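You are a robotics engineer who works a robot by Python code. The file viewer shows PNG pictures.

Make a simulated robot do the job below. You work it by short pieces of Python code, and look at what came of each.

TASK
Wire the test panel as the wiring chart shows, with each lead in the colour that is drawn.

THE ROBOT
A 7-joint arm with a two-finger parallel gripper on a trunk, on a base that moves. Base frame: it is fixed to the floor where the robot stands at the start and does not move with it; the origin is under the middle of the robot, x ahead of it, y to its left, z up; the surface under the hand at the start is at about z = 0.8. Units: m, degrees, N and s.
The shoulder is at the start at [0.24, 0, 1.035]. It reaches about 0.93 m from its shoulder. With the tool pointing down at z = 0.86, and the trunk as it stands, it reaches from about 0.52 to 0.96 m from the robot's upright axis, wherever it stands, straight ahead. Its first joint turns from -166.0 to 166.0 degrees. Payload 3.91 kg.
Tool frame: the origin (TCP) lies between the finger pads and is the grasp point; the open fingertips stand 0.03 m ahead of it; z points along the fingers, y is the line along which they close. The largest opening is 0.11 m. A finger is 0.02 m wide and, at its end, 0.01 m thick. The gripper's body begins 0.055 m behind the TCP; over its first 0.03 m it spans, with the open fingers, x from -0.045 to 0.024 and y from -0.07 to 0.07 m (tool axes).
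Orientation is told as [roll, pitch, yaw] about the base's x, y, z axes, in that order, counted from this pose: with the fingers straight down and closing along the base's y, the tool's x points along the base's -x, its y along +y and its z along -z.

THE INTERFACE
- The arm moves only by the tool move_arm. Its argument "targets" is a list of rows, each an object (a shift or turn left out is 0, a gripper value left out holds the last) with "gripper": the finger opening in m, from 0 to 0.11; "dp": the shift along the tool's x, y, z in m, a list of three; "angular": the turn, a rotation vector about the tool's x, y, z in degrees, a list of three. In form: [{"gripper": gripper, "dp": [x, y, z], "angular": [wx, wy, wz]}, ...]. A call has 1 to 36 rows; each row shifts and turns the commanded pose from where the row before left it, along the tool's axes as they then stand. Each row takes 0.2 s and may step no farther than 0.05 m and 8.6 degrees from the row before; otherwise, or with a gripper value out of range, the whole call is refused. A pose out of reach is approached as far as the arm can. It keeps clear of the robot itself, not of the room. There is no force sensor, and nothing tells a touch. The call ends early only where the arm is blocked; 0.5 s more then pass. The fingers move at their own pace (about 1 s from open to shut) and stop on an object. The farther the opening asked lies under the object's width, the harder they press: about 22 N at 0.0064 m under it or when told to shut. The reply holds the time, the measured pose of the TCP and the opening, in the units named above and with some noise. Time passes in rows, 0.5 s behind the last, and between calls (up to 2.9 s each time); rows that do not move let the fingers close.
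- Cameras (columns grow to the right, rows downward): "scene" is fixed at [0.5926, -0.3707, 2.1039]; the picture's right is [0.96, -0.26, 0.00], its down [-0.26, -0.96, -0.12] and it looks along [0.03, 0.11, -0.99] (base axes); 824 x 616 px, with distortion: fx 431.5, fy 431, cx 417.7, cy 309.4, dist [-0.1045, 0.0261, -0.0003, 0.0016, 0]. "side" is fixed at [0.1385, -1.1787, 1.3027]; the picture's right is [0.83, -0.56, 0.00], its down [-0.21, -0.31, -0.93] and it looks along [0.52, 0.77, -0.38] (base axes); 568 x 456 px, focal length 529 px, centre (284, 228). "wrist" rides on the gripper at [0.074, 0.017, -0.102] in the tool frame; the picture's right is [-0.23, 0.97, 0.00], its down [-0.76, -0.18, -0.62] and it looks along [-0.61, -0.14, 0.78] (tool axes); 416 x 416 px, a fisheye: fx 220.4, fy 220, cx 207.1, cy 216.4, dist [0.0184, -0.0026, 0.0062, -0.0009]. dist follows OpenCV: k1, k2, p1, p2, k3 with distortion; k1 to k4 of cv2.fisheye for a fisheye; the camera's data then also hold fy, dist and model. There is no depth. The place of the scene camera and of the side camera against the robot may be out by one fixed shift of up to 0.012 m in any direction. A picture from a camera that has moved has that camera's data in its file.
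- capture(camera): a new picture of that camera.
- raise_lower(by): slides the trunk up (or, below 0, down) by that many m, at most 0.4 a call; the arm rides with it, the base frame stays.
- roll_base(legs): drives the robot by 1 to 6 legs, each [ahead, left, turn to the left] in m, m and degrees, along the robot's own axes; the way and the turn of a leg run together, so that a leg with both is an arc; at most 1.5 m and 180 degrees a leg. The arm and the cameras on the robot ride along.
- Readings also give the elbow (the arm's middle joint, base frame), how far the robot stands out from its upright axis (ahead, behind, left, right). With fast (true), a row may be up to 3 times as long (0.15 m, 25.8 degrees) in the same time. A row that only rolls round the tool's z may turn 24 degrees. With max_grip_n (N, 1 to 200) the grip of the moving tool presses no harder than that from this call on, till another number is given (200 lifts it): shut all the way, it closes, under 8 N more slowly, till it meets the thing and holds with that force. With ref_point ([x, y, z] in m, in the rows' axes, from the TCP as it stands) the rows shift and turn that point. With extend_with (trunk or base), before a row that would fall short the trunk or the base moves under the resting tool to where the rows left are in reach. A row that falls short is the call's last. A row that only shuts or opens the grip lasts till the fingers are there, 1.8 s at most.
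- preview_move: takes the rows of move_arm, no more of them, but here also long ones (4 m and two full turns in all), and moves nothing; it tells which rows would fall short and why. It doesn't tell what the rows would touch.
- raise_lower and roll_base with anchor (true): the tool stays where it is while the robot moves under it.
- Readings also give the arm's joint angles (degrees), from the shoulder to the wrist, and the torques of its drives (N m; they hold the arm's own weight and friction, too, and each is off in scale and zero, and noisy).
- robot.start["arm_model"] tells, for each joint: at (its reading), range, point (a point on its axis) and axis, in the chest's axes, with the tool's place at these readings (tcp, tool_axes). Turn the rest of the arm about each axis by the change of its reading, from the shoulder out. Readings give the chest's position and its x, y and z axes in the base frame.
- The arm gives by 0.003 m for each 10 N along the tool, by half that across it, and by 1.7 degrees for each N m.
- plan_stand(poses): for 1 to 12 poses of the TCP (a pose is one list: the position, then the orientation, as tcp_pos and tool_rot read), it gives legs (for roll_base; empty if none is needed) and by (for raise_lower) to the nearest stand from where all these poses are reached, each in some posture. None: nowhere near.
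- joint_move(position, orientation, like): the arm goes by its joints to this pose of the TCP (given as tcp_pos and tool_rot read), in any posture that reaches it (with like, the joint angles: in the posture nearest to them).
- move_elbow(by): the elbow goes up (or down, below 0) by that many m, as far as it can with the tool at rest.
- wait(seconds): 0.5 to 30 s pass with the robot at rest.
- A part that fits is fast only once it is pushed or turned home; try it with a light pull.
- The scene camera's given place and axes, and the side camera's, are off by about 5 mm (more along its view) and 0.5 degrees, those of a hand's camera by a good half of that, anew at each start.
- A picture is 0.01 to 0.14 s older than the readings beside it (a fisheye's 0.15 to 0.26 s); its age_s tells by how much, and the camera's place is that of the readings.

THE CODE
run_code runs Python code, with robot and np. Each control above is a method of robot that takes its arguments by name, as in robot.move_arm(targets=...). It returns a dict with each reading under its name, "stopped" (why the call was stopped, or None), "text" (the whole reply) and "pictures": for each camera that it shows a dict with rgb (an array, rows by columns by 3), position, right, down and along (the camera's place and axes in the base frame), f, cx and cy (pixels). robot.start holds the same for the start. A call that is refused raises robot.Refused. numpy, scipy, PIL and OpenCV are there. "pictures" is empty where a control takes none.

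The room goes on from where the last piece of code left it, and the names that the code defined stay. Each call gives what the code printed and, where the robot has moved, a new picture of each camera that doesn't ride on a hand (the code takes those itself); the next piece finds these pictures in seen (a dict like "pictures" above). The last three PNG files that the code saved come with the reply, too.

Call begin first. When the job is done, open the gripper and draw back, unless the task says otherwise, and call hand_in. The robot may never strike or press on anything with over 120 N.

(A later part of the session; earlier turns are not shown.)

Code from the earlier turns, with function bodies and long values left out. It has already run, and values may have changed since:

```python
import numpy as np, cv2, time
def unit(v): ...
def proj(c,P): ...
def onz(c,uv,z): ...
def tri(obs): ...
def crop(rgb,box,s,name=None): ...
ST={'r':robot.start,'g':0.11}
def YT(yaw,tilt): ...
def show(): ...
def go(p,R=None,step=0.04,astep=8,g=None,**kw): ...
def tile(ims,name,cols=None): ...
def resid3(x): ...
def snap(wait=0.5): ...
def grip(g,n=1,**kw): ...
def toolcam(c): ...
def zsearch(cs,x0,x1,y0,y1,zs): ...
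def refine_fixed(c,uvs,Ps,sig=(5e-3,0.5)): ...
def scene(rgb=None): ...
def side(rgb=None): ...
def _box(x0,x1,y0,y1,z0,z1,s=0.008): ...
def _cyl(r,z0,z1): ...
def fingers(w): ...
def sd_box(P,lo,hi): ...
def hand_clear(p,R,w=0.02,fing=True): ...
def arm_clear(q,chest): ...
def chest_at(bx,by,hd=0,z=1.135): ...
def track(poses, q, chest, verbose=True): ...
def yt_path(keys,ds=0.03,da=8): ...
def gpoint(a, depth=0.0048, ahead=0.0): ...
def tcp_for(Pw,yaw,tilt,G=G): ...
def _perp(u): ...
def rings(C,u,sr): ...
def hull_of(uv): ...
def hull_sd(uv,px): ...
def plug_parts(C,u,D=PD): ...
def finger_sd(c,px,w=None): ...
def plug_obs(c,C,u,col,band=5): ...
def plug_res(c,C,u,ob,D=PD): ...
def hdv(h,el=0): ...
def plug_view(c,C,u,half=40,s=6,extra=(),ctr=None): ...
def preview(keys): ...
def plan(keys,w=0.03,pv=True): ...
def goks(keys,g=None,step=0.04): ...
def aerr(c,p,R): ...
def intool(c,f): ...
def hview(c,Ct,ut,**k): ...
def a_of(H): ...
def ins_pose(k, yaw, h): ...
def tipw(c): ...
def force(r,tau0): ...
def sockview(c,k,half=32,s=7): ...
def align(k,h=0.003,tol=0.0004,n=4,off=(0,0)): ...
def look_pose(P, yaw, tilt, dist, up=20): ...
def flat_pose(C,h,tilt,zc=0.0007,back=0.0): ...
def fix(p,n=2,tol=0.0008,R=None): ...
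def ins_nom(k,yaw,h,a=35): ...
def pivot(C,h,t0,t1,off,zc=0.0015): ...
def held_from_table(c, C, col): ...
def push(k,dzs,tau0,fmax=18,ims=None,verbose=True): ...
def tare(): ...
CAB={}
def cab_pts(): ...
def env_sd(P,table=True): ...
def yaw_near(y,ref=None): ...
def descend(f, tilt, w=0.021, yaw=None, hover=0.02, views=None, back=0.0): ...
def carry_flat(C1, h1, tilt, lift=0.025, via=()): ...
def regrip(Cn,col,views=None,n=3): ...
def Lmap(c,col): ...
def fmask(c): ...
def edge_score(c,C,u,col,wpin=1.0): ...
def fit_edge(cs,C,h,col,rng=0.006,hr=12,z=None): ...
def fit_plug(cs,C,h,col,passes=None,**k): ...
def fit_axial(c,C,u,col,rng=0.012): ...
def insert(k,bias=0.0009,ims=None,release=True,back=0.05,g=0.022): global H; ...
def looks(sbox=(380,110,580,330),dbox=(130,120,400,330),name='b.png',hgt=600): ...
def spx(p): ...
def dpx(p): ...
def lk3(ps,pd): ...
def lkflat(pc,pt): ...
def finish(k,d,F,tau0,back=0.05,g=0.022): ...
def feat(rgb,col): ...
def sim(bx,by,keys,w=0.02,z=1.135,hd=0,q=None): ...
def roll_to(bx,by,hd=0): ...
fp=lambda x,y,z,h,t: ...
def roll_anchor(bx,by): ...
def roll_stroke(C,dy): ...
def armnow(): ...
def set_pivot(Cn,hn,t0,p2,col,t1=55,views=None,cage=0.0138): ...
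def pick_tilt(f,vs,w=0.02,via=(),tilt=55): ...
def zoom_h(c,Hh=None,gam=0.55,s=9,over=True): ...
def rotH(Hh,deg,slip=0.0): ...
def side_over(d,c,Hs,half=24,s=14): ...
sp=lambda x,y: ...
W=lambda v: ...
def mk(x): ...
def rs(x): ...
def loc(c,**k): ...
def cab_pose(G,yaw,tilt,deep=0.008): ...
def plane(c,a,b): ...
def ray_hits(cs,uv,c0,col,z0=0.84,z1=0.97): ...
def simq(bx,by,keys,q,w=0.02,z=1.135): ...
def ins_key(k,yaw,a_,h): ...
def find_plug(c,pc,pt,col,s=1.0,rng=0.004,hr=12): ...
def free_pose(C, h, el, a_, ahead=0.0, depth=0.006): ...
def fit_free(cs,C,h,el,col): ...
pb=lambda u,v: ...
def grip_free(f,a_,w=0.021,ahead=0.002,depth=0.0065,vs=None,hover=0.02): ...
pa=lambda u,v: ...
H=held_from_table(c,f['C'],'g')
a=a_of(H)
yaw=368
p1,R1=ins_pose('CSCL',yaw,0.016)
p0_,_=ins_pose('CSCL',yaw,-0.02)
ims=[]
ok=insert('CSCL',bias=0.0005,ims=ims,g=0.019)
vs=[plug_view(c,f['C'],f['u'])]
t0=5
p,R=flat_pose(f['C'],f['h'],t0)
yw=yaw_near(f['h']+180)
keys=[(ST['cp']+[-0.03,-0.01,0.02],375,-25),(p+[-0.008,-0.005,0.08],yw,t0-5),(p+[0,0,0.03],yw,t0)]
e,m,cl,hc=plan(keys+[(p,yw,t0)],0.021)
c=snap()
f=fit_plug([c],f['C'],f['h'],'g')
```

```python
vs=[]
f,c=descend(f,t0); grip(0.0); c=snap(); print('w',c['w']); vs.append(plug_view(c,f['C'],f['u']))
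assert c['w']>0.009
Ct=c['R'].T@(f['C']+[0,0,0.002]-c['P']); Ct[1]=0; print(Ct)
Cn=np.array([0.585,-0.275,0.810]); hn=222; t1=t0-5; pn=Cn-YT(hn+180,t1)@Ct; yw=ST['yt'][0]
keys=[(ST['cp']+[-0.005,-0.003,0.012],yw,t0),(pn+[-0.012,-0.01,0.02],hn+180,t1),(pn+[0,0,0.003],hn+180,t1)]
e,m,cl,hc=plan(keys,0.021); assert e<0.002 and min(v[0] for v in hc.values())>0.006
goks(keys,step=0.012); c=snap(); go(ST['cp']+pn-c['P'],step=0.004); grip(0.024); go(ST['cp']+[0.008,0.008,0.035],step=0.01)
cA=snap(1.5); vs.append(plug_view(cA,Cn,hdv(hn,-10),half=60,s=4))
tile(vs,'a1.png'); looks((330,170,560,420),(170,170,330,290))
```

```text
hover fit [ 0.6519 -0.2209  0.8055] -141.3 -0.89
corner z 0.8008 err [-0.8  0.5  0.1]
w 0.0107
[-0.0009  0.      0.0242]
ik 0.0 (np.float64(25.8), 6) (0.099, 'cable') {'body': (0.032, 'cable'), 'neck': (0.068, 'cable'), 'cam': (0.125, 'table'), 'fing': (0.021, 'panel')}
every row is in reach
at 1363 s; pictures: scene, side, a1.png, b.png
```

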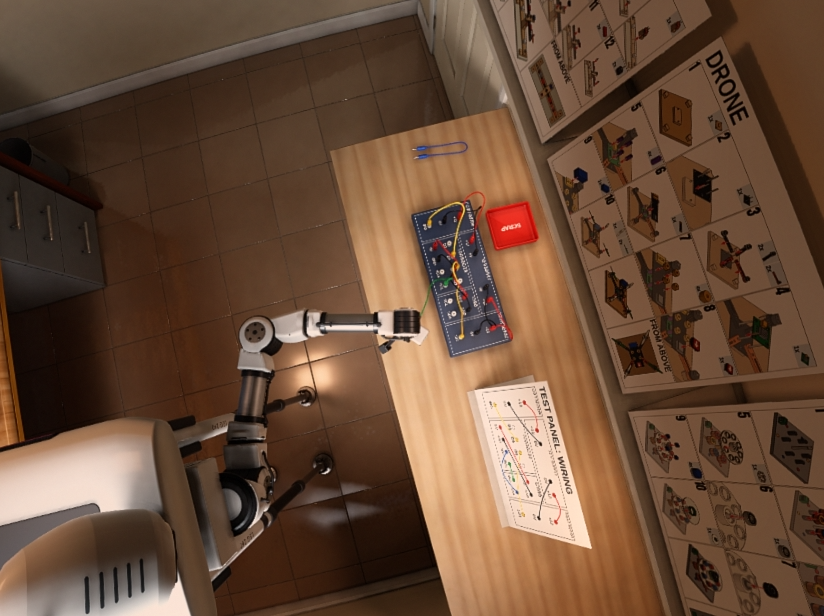

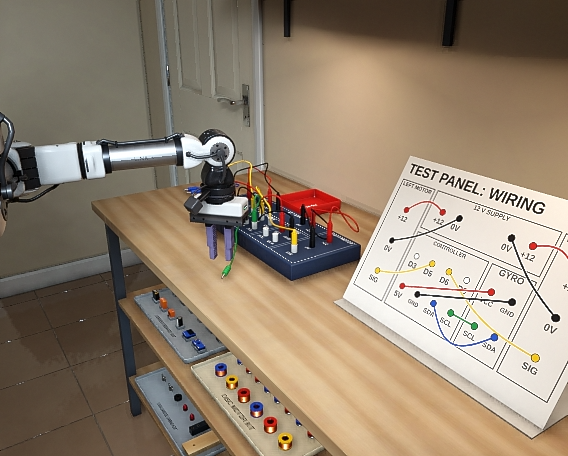

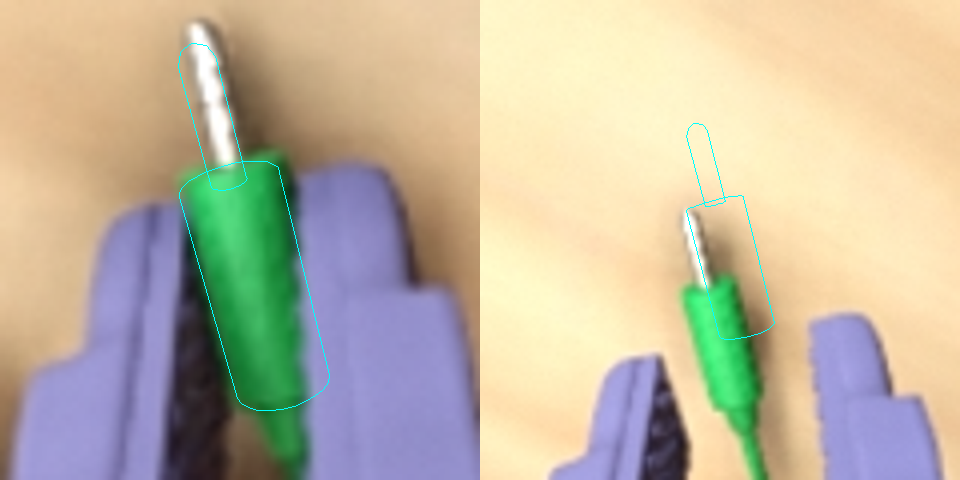

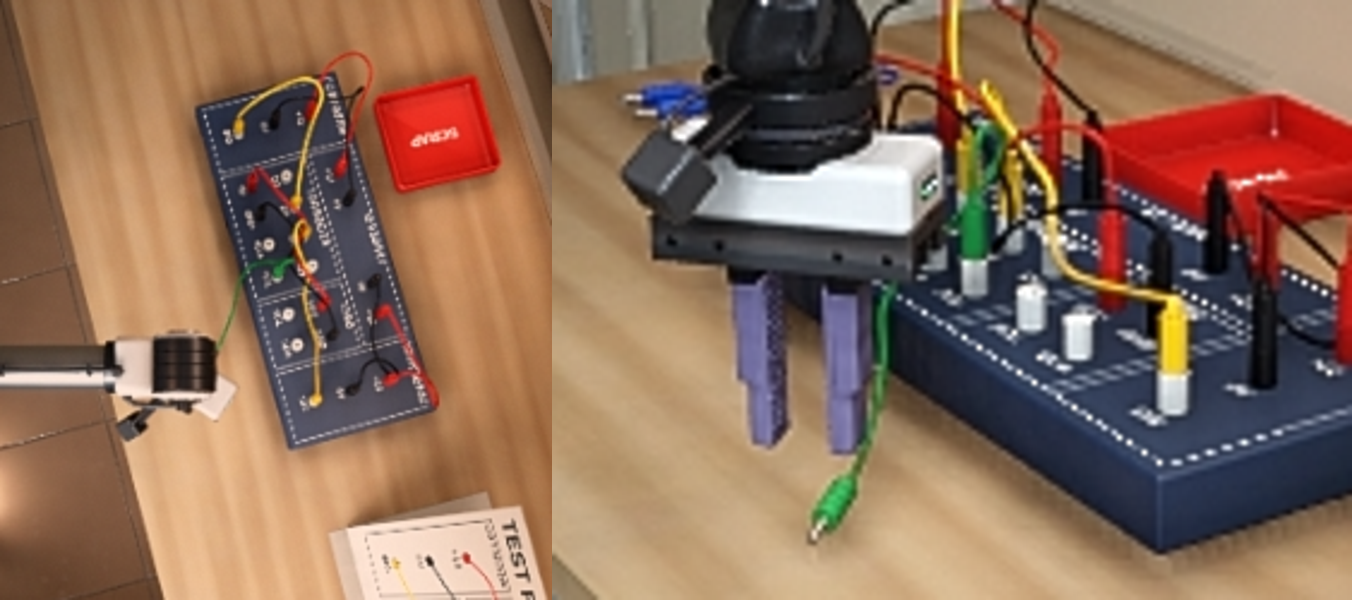

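```python
m=proj(cA,Cn+hdv(hn,-10)*0.005)[0]; o=np.array([int(m[0])-60,int(m[1])-60]); pa=lambda u,v:(np.array([u,v])+.5)/4-.5+o
T=onz(cA,pa(208,210),0.803)[0]; B_=onz(cA,pa(258,398),0.811)[0]; u=unit(T-B_); h=np.degrees(np.arctan2(u[1],u[0]))%360; print(T,B_,h)
goks([((0.60,-0.25,0.89),455,10)],g=0.04,step=0.03); cB=snap(); loc(cB)
C0=T-hdv(h,-9)*0.029
p,R,t=free_pose(C0,h,-9,55); goks([(p+[-0.005,-0.003,0.05],yaw_near(h+180),15)],g=0.024,step=0.02); cC=snap(); loc(cC)
f=fit_free([cA,cB,cC],C0,h,-9,'g'); print(f, f['C']+f['u']*0.029)
tile([plug_view(cc,f['C'],f['u']) for cc in (cA,cB,cC)],'a1.png')
for a_ in (58,52,47):
    p,R,t=free_pose(f['C'],f['h'],f['el'],a_); print(a_,t); plan([(p+[0,0,0.02],yaw_near(f['h']+180),t),(p,yaw_near(f['h']+180),t)],0.021)
```

```text
[ 0.5806 -0.287   0.803 ] [ 0.6102 -0.2599  0.811 ] 222.44370838384435
loc 2 [-0.07  0.48 -0.02 -0.    0.    0.03] rms px 0.08
loc: too few []
{'C': array([ 0.6018, -0.2679,  0.808 ]), 'h': np.float64(221.8879804215572), 'el': np.float64(2.84205651069988), 'u': array([-0.7435, -0.6669,  0.0496]), 'rms': np.float64(-0.7755521711707116), 'col': 'g'} [ 0.5802 -0.2873  0.8094]
58 34.84205651069988
ik 0.0 (np.float64(7.9), 6) (0.037, 'cable') {'body': (0.012, 'panel'), 'neck': (0.046, 'cable'), 'cam': (0.138, 'panel'), 'fing': (0.048, 'panel')}
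every row is in reach
52 40.84205651069988
ik 0.0 (np.float64(1.8), 6) (0.014, 'cable') {'body': (0.003, 'panel'), 'neck': (0.026, 'cable'), 'cam': (0.13, 'panel'), 'fing': (0.042, 'panel')}
every row is in reach
47 45.84205651069988
ik 0.0295 (np.float64(0.0), 6) (-0.004, 'cable') {'body': (-0.004, 'panel'), 'neck': (0.011, 'cable'), 'cam': (0.122, 'panel'), 'fing': (0.036, 'panel')}
every row is in reach
at 1367 s; pictures: scene, side, a1.png
```

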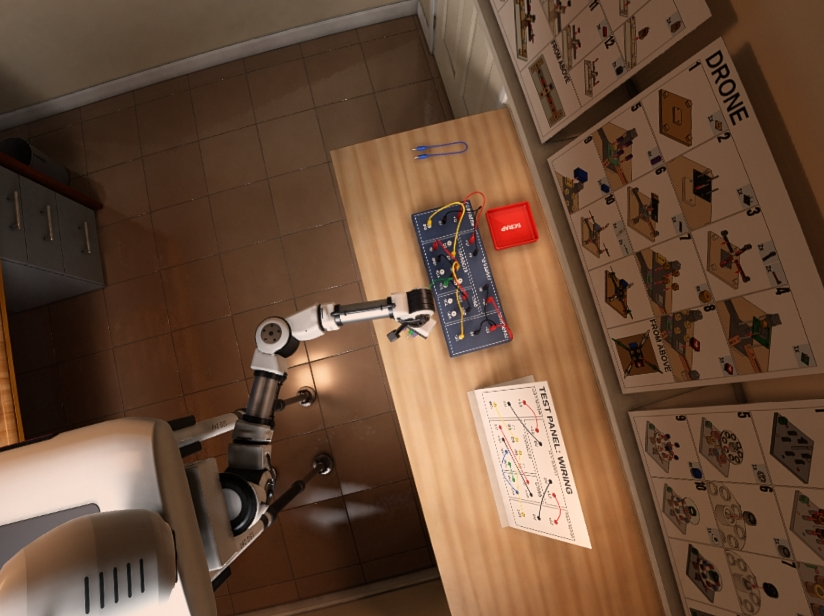

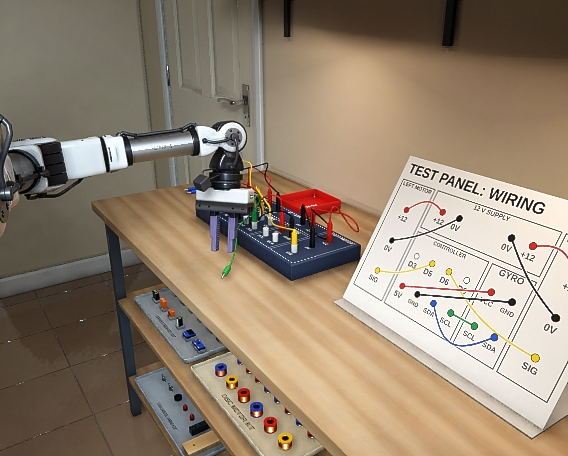

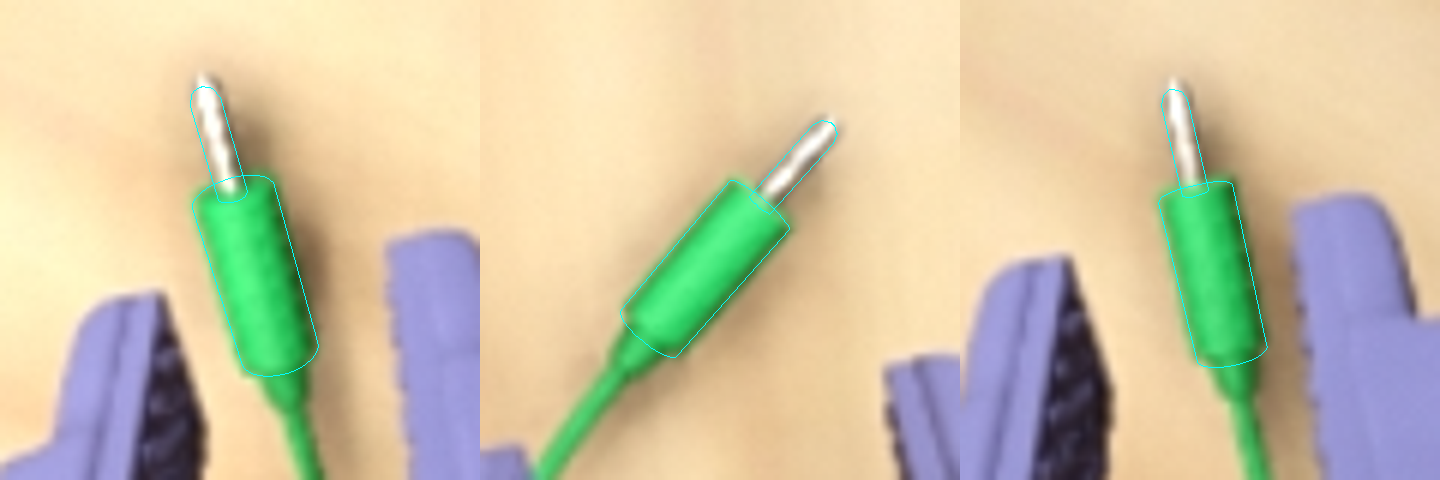

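```python
C=f['C']; print(plan([((0.60,-0.26,0.90),380,0),((0.60,-0.265,0.87),312,-40)],0.06))
goks([((0.60,-0.26,0.90),380,0),((0.60,-0.265,0.87),312,-40)],g=0.06,step=0.03); cD=snap(); loc(cD)
f=fit_free([cB,cC,cD,cD],C,f['h'],0,'g'); print(f, f['C']+f['u']*0.029)
tile([plug_view(cc,f['C'],f['u'],half=50,s=5) for cc in (cB,cC,cD)],'a1.png')
```

```text
ik 0.0 (np.float64(20.7), 6) (0.158, 'cable') {'body': (0.07, 'posts'), 'neck': (0.125, 'table'), 'cam': (0.081, 'table'), 'fing': (0.046, 'panel')}
every row is in reach
(np.float64(0.0), (np.float64(20.7), 6), (0.158, 'cable'), {'body': (0.07, 'posts'), 'neck': (0.125, 'table'), 'cam': (0.081, 'table'), 'fing': (0.046, 'panel')})
loc: too few []
{'C': array([ 0.6016, -0.2682,  0.8079]), 'h': np.float64(221.58141776647938), 'el': np.float64(-3.0935332604387558), 'u': array([-0.7469, -0.6627, -0.054 ]), 'rms': np.float64(-0.7453534318506718), 'col': 'g'} [ 0.5799 -0.2874  0.8063]
at 1372 s; pictures: scene, side, a1.png
```

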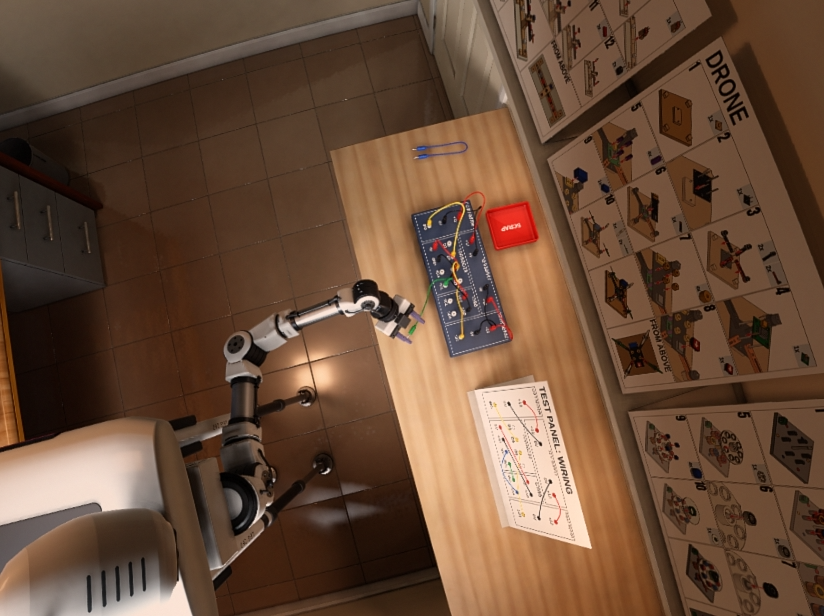

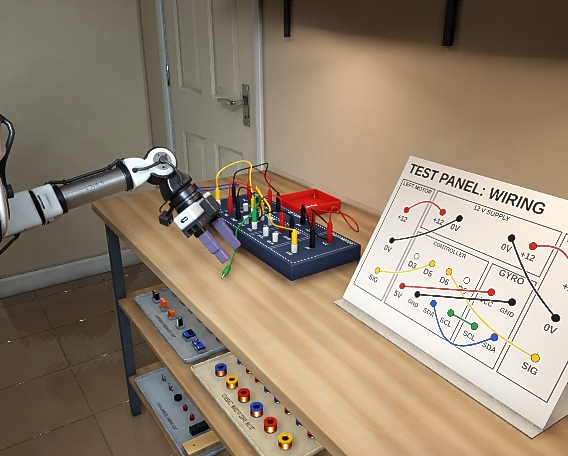

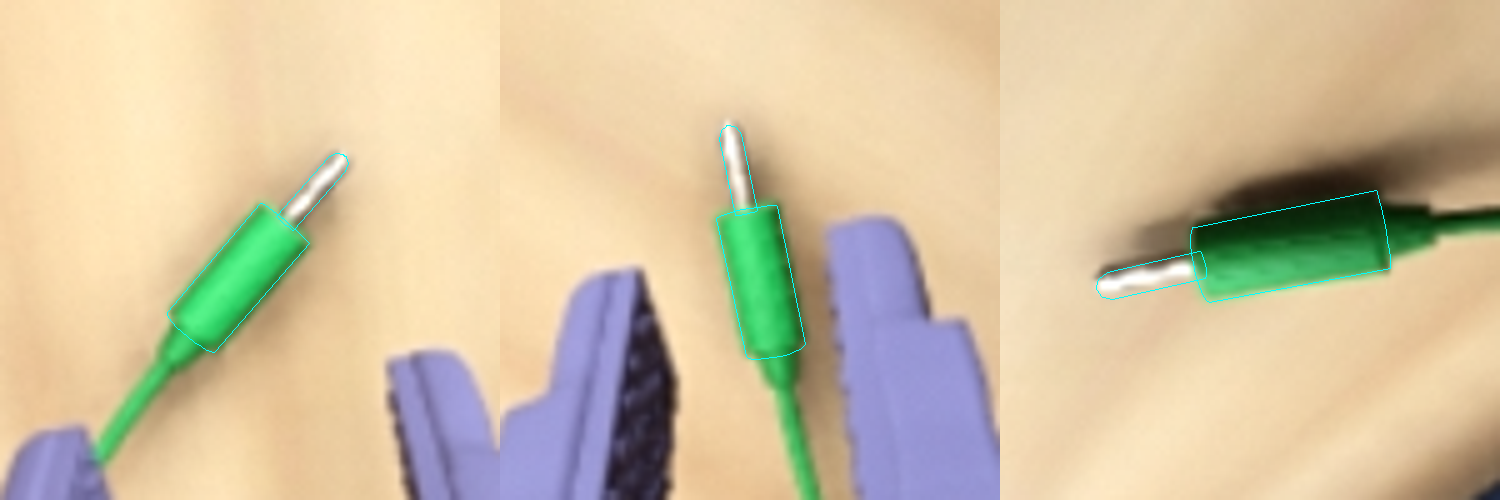

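```python
def pv(c,u,v,half=50,s=5):
    m=proj(c,f['C']+f['u']*0.005)[0]; return (np.array([u,v])+.5)/s-.5+[int(m[0])-half,int(m[1])-half]
T,e1=tri([(cB,pv(cB,349,151)),(cC,pv(cC,228,119)),(cD,pv(cD,96,283))]); B_,e2=tri([(cB,pv(cB,165,365)),(cC,pv(cC,281,388)),(cD,pv(cD,436,224))])
u=unit(T-B_); h=np.degrees(np.arctan2(u[1],u[0]))%360; el=np.degrees(np.arcsin(u[2])); print(T,e1,B_,e2,h,el,np.linalg.norm(T-B_))
g={'C':B_+(T-B_)*20/49,'u':u,'h':h,'el':el,'col':'g'}; print(g)
tile([plug_view(cc,g['C'],g['u'],half=50,s=5) for cc in (cB,cC,cD)],'a1.png')
```

```text
[ 0.5793 -0.2878  0.8051] [array([-0.4,  0.2]), array([-0.1,  0.3]), array([-0.9,  0. ])] [ 0.6168 -0.2546  0.8098] [array([-0. , -0.4]), array([0.4, 0.1]), array([0.2, 0.1])] 221.50751837936062 -5.318754682963503 0.05029981739533858
{'C': array([ 0.6015, -0.2682,  0.8079]), 'u': array([-0.7456, -0.6599, -0.0927]), 'h': np.float64(221.50751837936062), 'el': np.float64(-5.318754682963503), 'col': 'g'}
at 1372 s; pictures: a1.png
```

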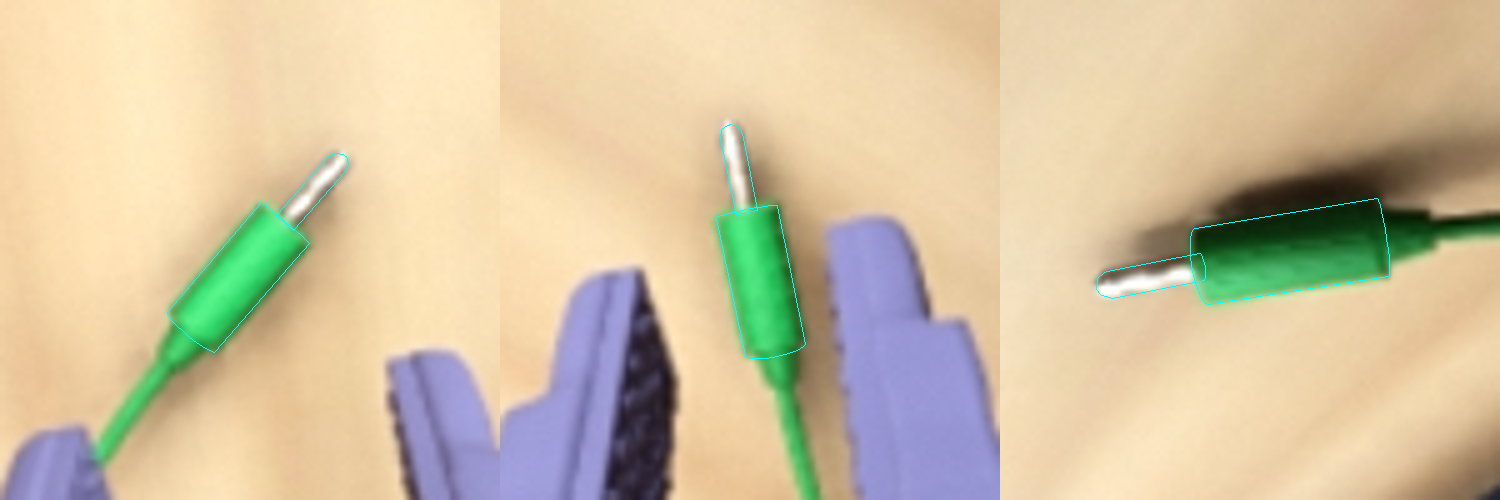

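```python
g['C'][2]=0.8075
p,R,t=free_pose(g['C'],g['h'],g['el'],53)
keys=[((0.60,-0.26,0.90),360,-10),(p+[0,0,0.05],g['h']+180,20)]
e,m,cl,hc=plan(keys,0.06); assert e<0.002
goks(keys,g=0.024,step=0.03); vs=[]
H,c=grip_free(g,53,ahead=0.003,depth=0.0058,vs=vs); print(H['C'],a_of(H)); vs.append(hview(c,H['C'],H['u'])); tile(vs,'a1.png'); show()
```

```text
ik 0.0 (np.float64(18.0), 6) (0.125, 'cable') {'body': (0.059, 'cable'), 'neck': (0.106, 'cable'), 'cam': (0.093, 'table'), 'fing': (0.049, 'panel')}
every row is in reach
ik 0.0 (np.float64(10.2), 6) (0.047, 'cable') {'body': (0.016, 'panel'), 'neck': (0.053, 'posts'), 'cam': (0.141, 'panel'), 'fing': (0.049, 'panel')}
every row is in reach
corner z 0.8021 err [0.4 0.1 0.1]
w 0.0104
[-0.0038  0.      0.0275] 53.15605210097886
t 1380.8 p [ 0.6101 -0.2606  0.832 ] rot [0.0, 31.5, 41.5] w 0.0104 q [-60.7, 79.7, 93.8, 54.5, -102.4, -106.4, -37.3] elb [0.339, -0.256, 1.0694] chest [0.0368, -0.5502, 1.1352]
at 1381 s; pictures: scene, side, a1.png
```

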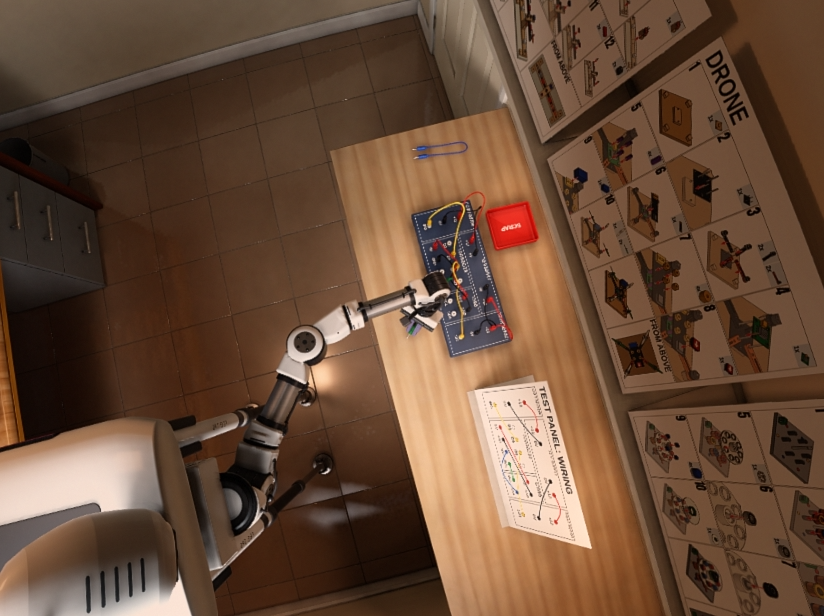

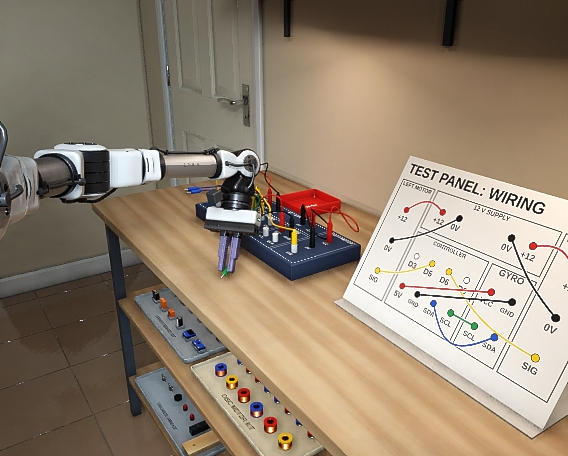

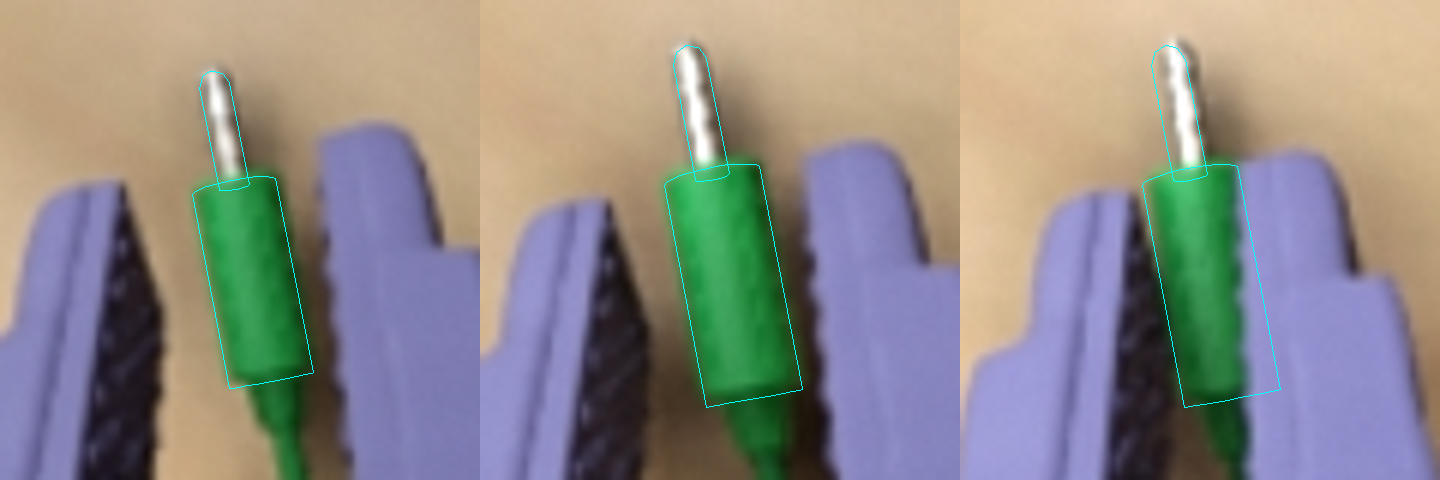

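```python
H['C']=H['C']+H['u']*0.0005; a=a_of(H); yaw=362; p1,R1=ins_pose('GSCL',yaw,0.018); p0_,_=ins_pose('GSCL',yaw,-0.02); CAB.pop('g1'); print(hand_clear(p0_,R1,0.019))
keys=[(ST['cp']+[-0.005,0,0.05],400,18),((0.61,-0.20,0.96),390,-15),((0.68,-0.18,1.05),375,-45),((0.76,-0.19,1.07),365,-a),((0.81,-0.21,1.04),yaw,-a),((0.80,-0.22,0.985),yaw,-a)]
e,m,cl,hc=plan(keys,0.011)
assert e<0.002 and min(v[0] for v in hc.values())>0.012
goks(keys,step=0.02)
c=snap(); crop(c['rgb'],(0,0,416,300),2).save('a.png')
show(); looks((330,170,560,420),(150,130,390,310))
```

```text
{'body': (0.064, 'posts'), 'neck': (0.11, 'table'), 'cam': (0.063, 'table'), 'fing': (0.004, 'posts')}
ik 0.0 (np.float64(14.7), 6) (0.095, 'cable') {'body': (0.042, 'posts'), 'neck': (0.08, 'posts'), 'cam': (0.096, 'cable'), 'fing': (0.059, 'cable')}
every row is in reach
t 1389.5 p [ 0.7994 -0.2193  0.9868] rot [0.1, -53.4, 2.0] w 0.0105 q [-73.0, 80.6, 82.6, 80.5, -69.3, -43.1, -12.5] elb [0.2732, -0.2191, 1.0783] chest [0.0358, -0.55, 1.1356]
at 1389 s; pictures: scene, side, a.png, b.png
```

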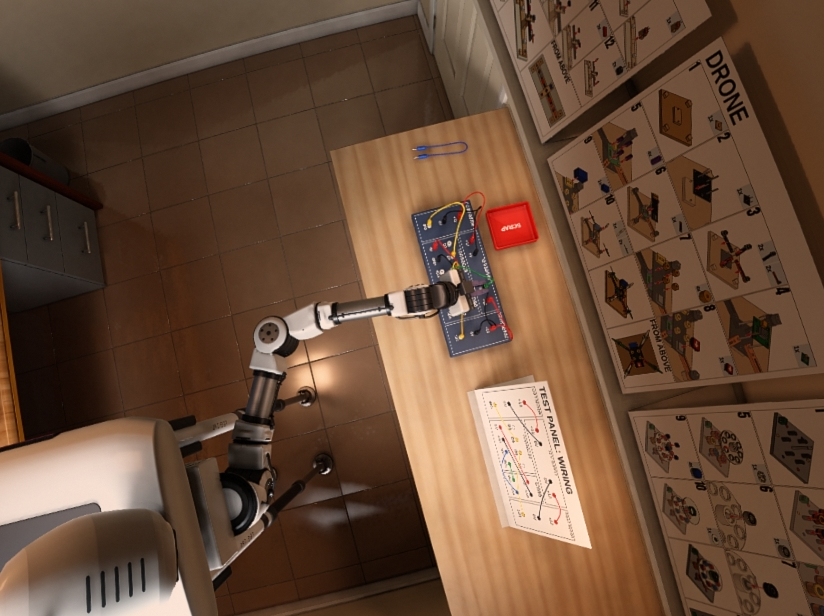

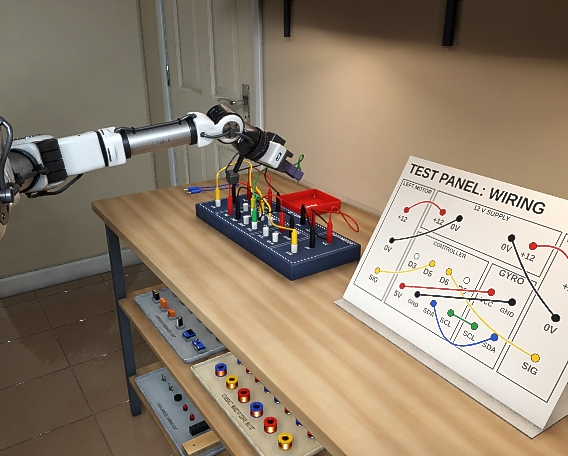

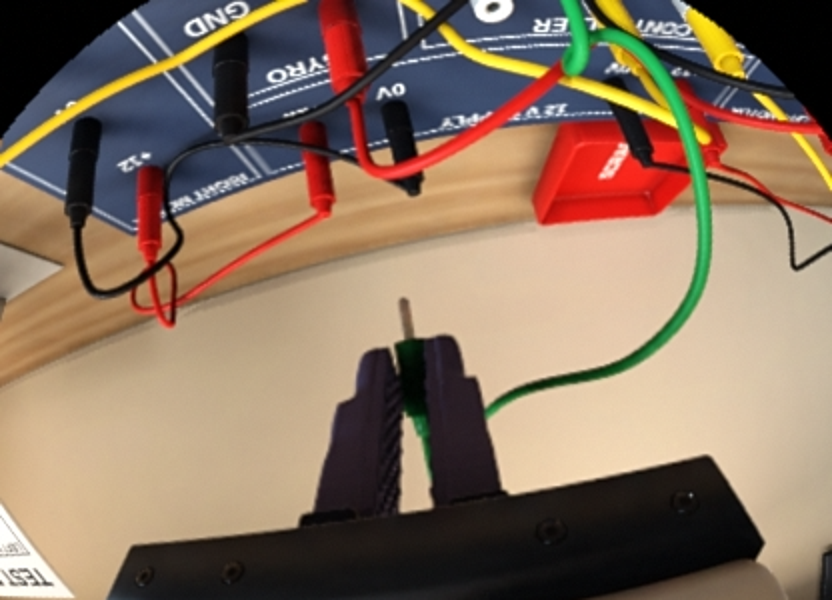

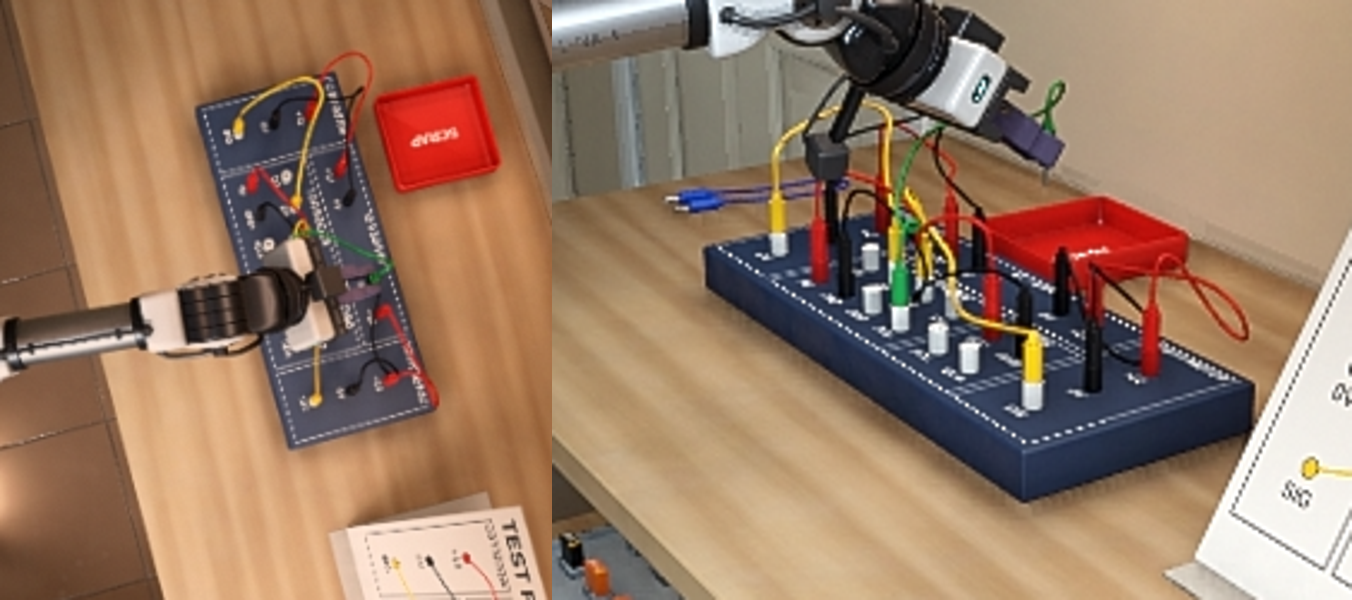

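```python
keys=[(p1+[0.03,-0.005,0.045],yaw,-a),(p1+[0,0,0.02],yaw,-a),(p1,yaw,-a)]
e,m,cl,hc=plan(keys,0.011)
assert e<0.002 and min(v[0] for v in hc.values())>0.008
goks(keys,step=0.02)
c=snap(); loc(c); tile([sockview(c,'GSCL',half=38,s=6),crop(c['rgb'],(0,0,416,416),1.4)],'a.png')
show(); looks((330,170,560,420),(150,130,390,310))
```

```text
ik 0.0 (np.float64(47.5), 2) (0.169, 'table') {'body': (0.083, 'cable'), 'neck': (0.134, 'cable'), 'cam': (0.101, 'table'), 'fing': (0.026, 'cable')}
every row is in reach
loc 3 [ 0.23  0.74 -1.02  0.   -0.    0.01] rms px 0.08
t 1392.7 p [ 0.7094 -0.2177  0.9205] rot [0.1, -53.3, 2.0] w 0.0105 q [-88.0, 74.0, 88.8, 97.0, -61.3, -40.9, -16.2] elb [0.1836, -0.2051, 1.0326] chest [0.0362, -0.549, 1.1309]
at 1393 s; pictures: scene, side, a.png, b.png
```

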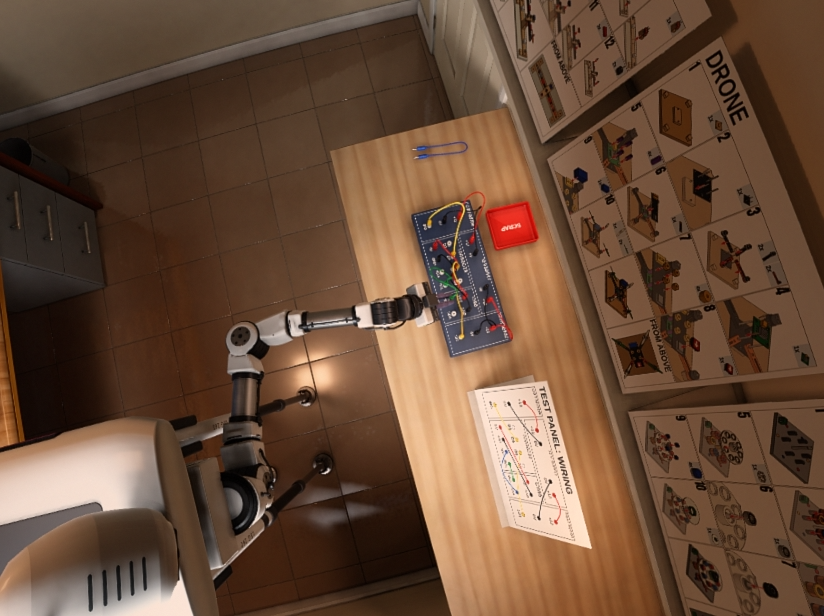

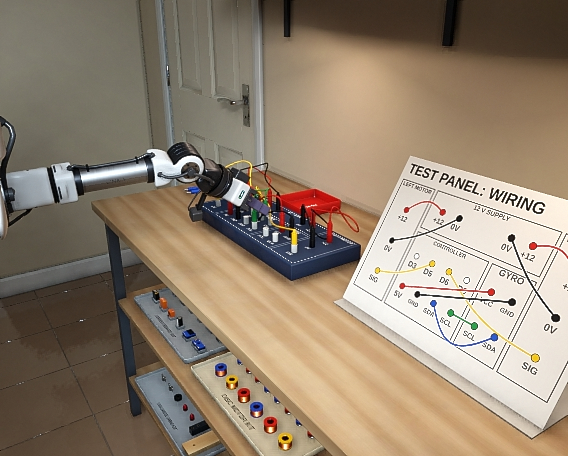

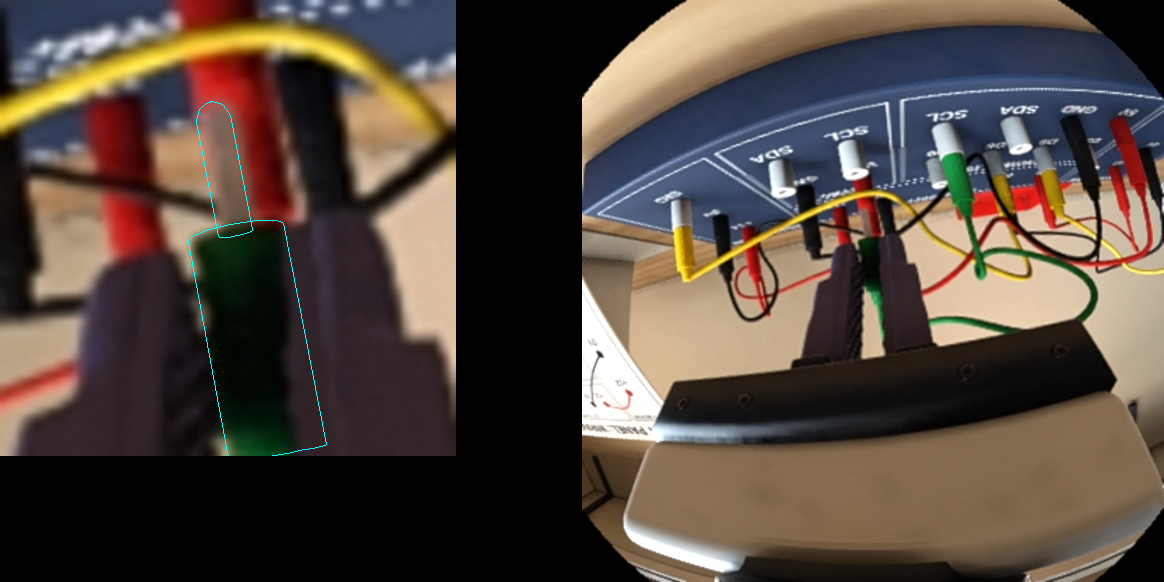

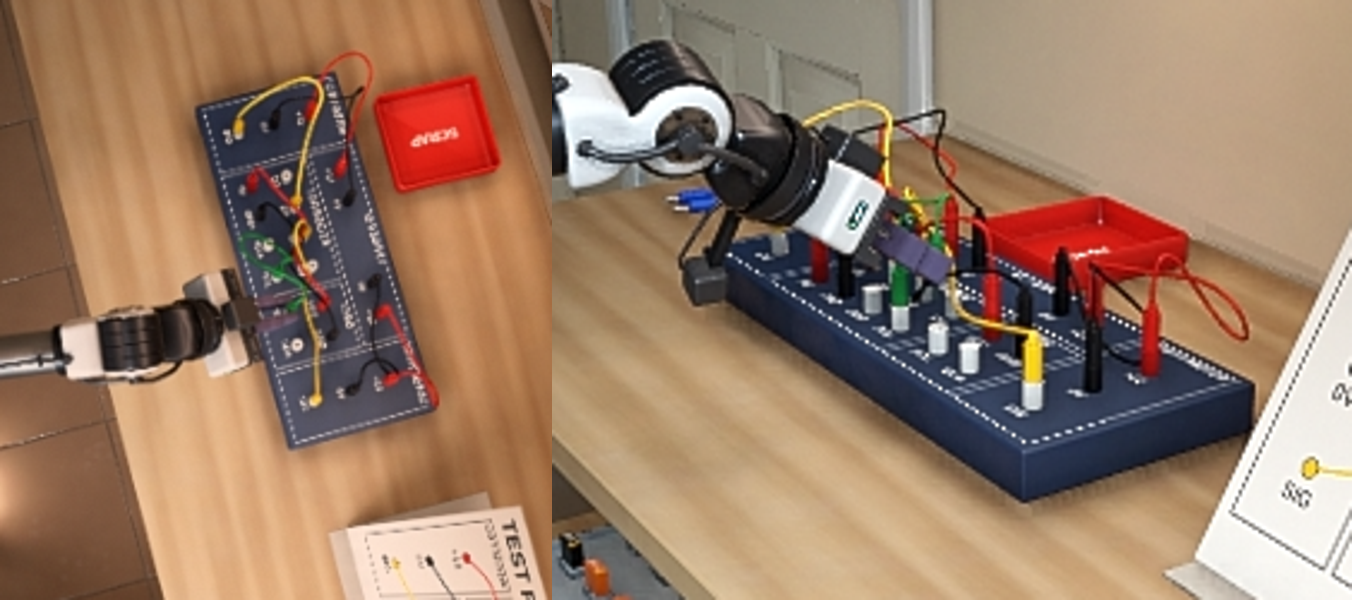

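```python
ims=[]
ok=insert('GSCL',bias=0.0005,ims=ims,g=0.019); print(ok)
tile(ims,'a.png'); show(); looks((330,170,560,420),(150,130,390,310))
```

```text
tip err [-1.8  -0.35 -1.64] axis [ 0.003  0.001 -1.   ]
tip err [ 0.65 -0.84  0.13] axis [ 0.003  0.001 -1.   ]
tip err [0.17 0.47 0.01] axis [ 0.003  0.    -1.   ]
  tip [-1.  -0.8 -2. ] F [ 0.2 -0.   0.1]
  tip [-0.4 -0.8 -4. ] F [ 0.2 -0.4  3. ]
  tip [-0.4  0.7 -9.8] F [ 3.6 -0.4  5.8]
  tip [ -1.    0.6 -10. ] F [ 2.9 -0.4  8.4]
  tip [ -0.8   0.6 -12.3] F [ 3.   0.1 11.2]
  tip [ -0.4   0.2 -15.4] F [1.3 0.4 9.8]
  tip [ -0.2  -0.2 -16.3] F [ 1.6  1.6 12.6]
  tip [ -0.2   0.  -15.8] F [ 1.5  1.5 15.6]
  tip [ -0.1   0.2 -16.1] F [ 0.4 -0.1 18.7]
pull test: moved -0.8 mm at -5.0 N OK
True
t 1417.0 p [ 0.6687 -0.2183  0.912 ] rot [-0.1, -53.4, 2.0] w 0.0189 q [-94.8, 72.9, 90.9, 103.7, -60.4, -40.9, -16.0] elb [0.1431, -0.2068, 1.0252] chest [0.0372, -0.5492, 1.1306]
at 1417 s; pictures: scene, side, a.png, b.png
```

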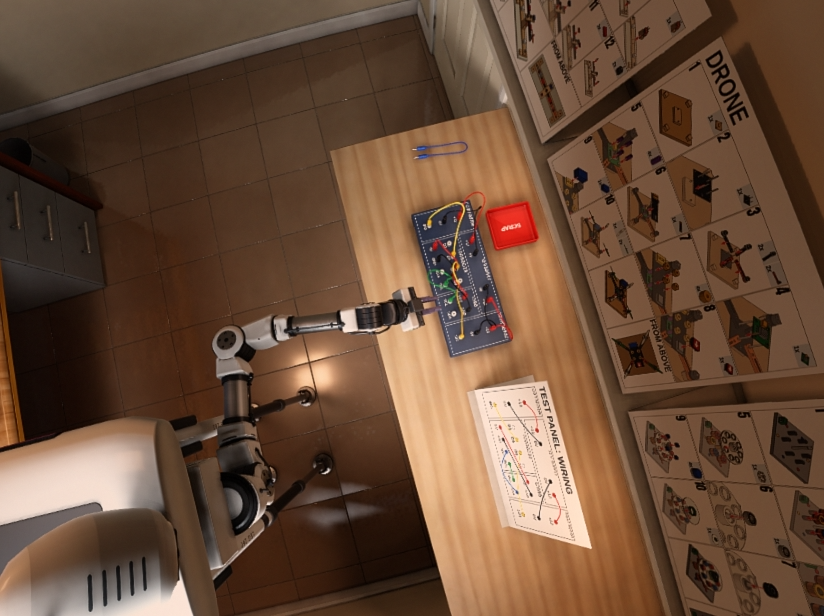

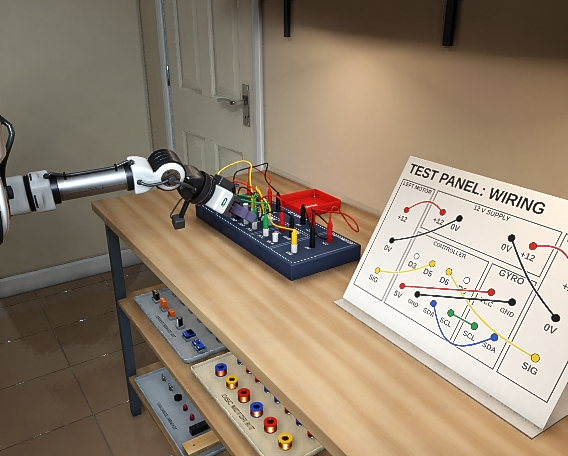

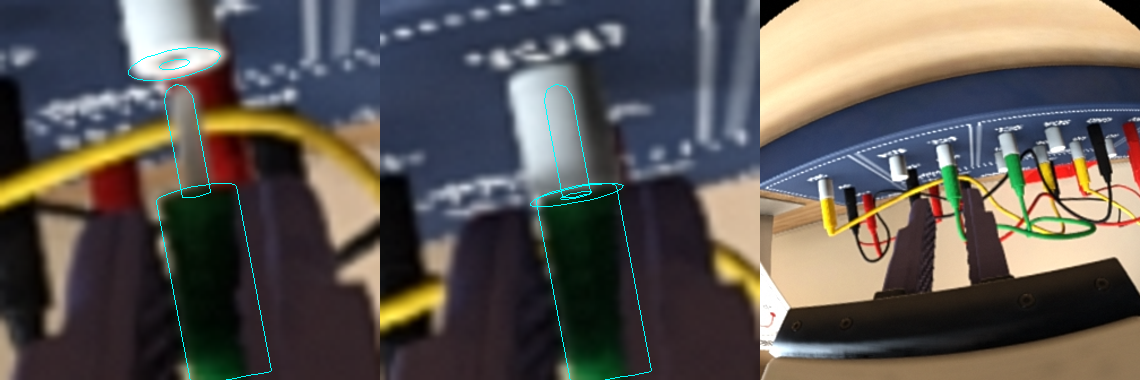

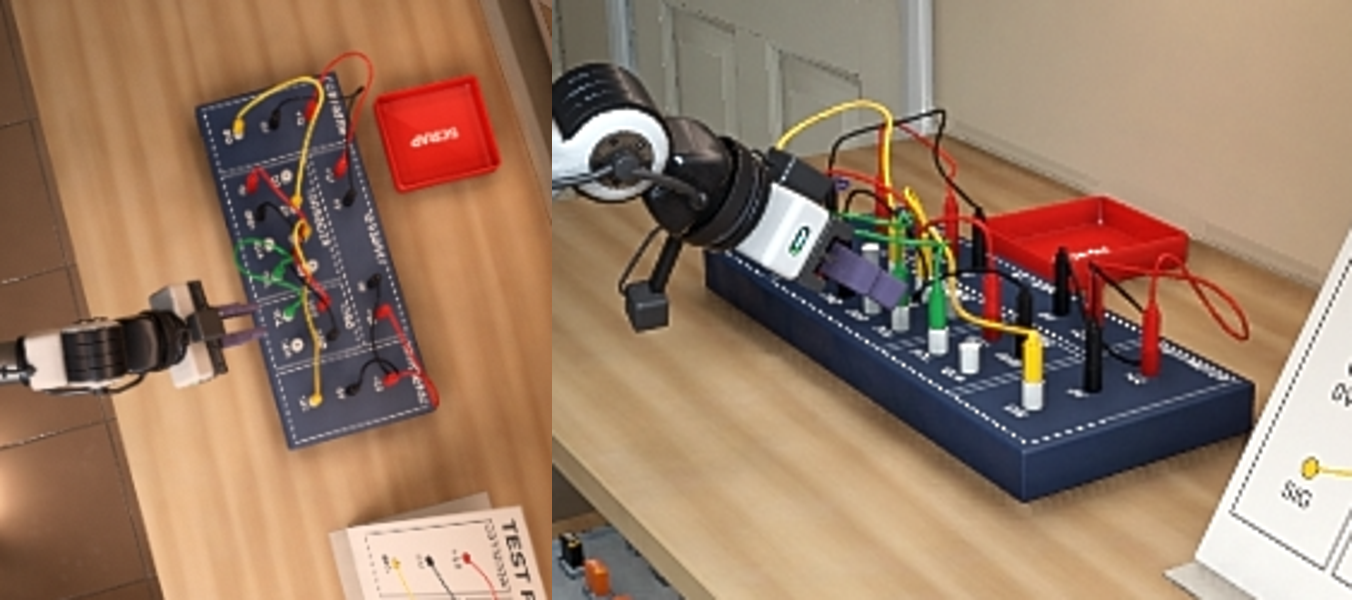

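```python
keys=[(ST['cp']+[-0.03,0,0.06],362,-40),((0.72,-0.16,1.02),360,-15)]
e,m,cl,hc=plan(keys,0.02); assert e<0.002 and min(v[0] for v in hc.values())>0.008
goks(keys,step=0.04); cA=snap(); loc(cA)
goks([((0.70,-0.15,1.01),300,0)],step=0.04); cB=snap(); loc(cB)
tile([crop(cA['rgb'],(60,20,360,220),3),crop(cB['rgb'],(60,20,360,220),3)],'a.png',cols=1); show()
```

```text
ik 0.0 (np.float64(27.8), 6) (0.206, 'table') {'body': (0.132, 'posts'), 'neck': (0.17, 'table'), 'cam': (0.124, 'table'), 'fing': (0.048, 'posts')}
every row is in reach
loc: too few ['GSDA']
loc 3 [ 0.42 -0.04  0.31 -0.   -0.03 -0.01] rms px 0.04
t 1422.1 p [ 0.6988 -0.1493  1.0109] rot [0.3, 0.0, -59.9] w 0.0189 q [-57.3, 97.8, 89.5, 43.4, -95.0, -95.7, 73.5] elb [0.3562, -0.2699, 1.176] chest [0.036, -0.5499, 1.1272]
at 1422 s; pictures: scene, side, a.png
```

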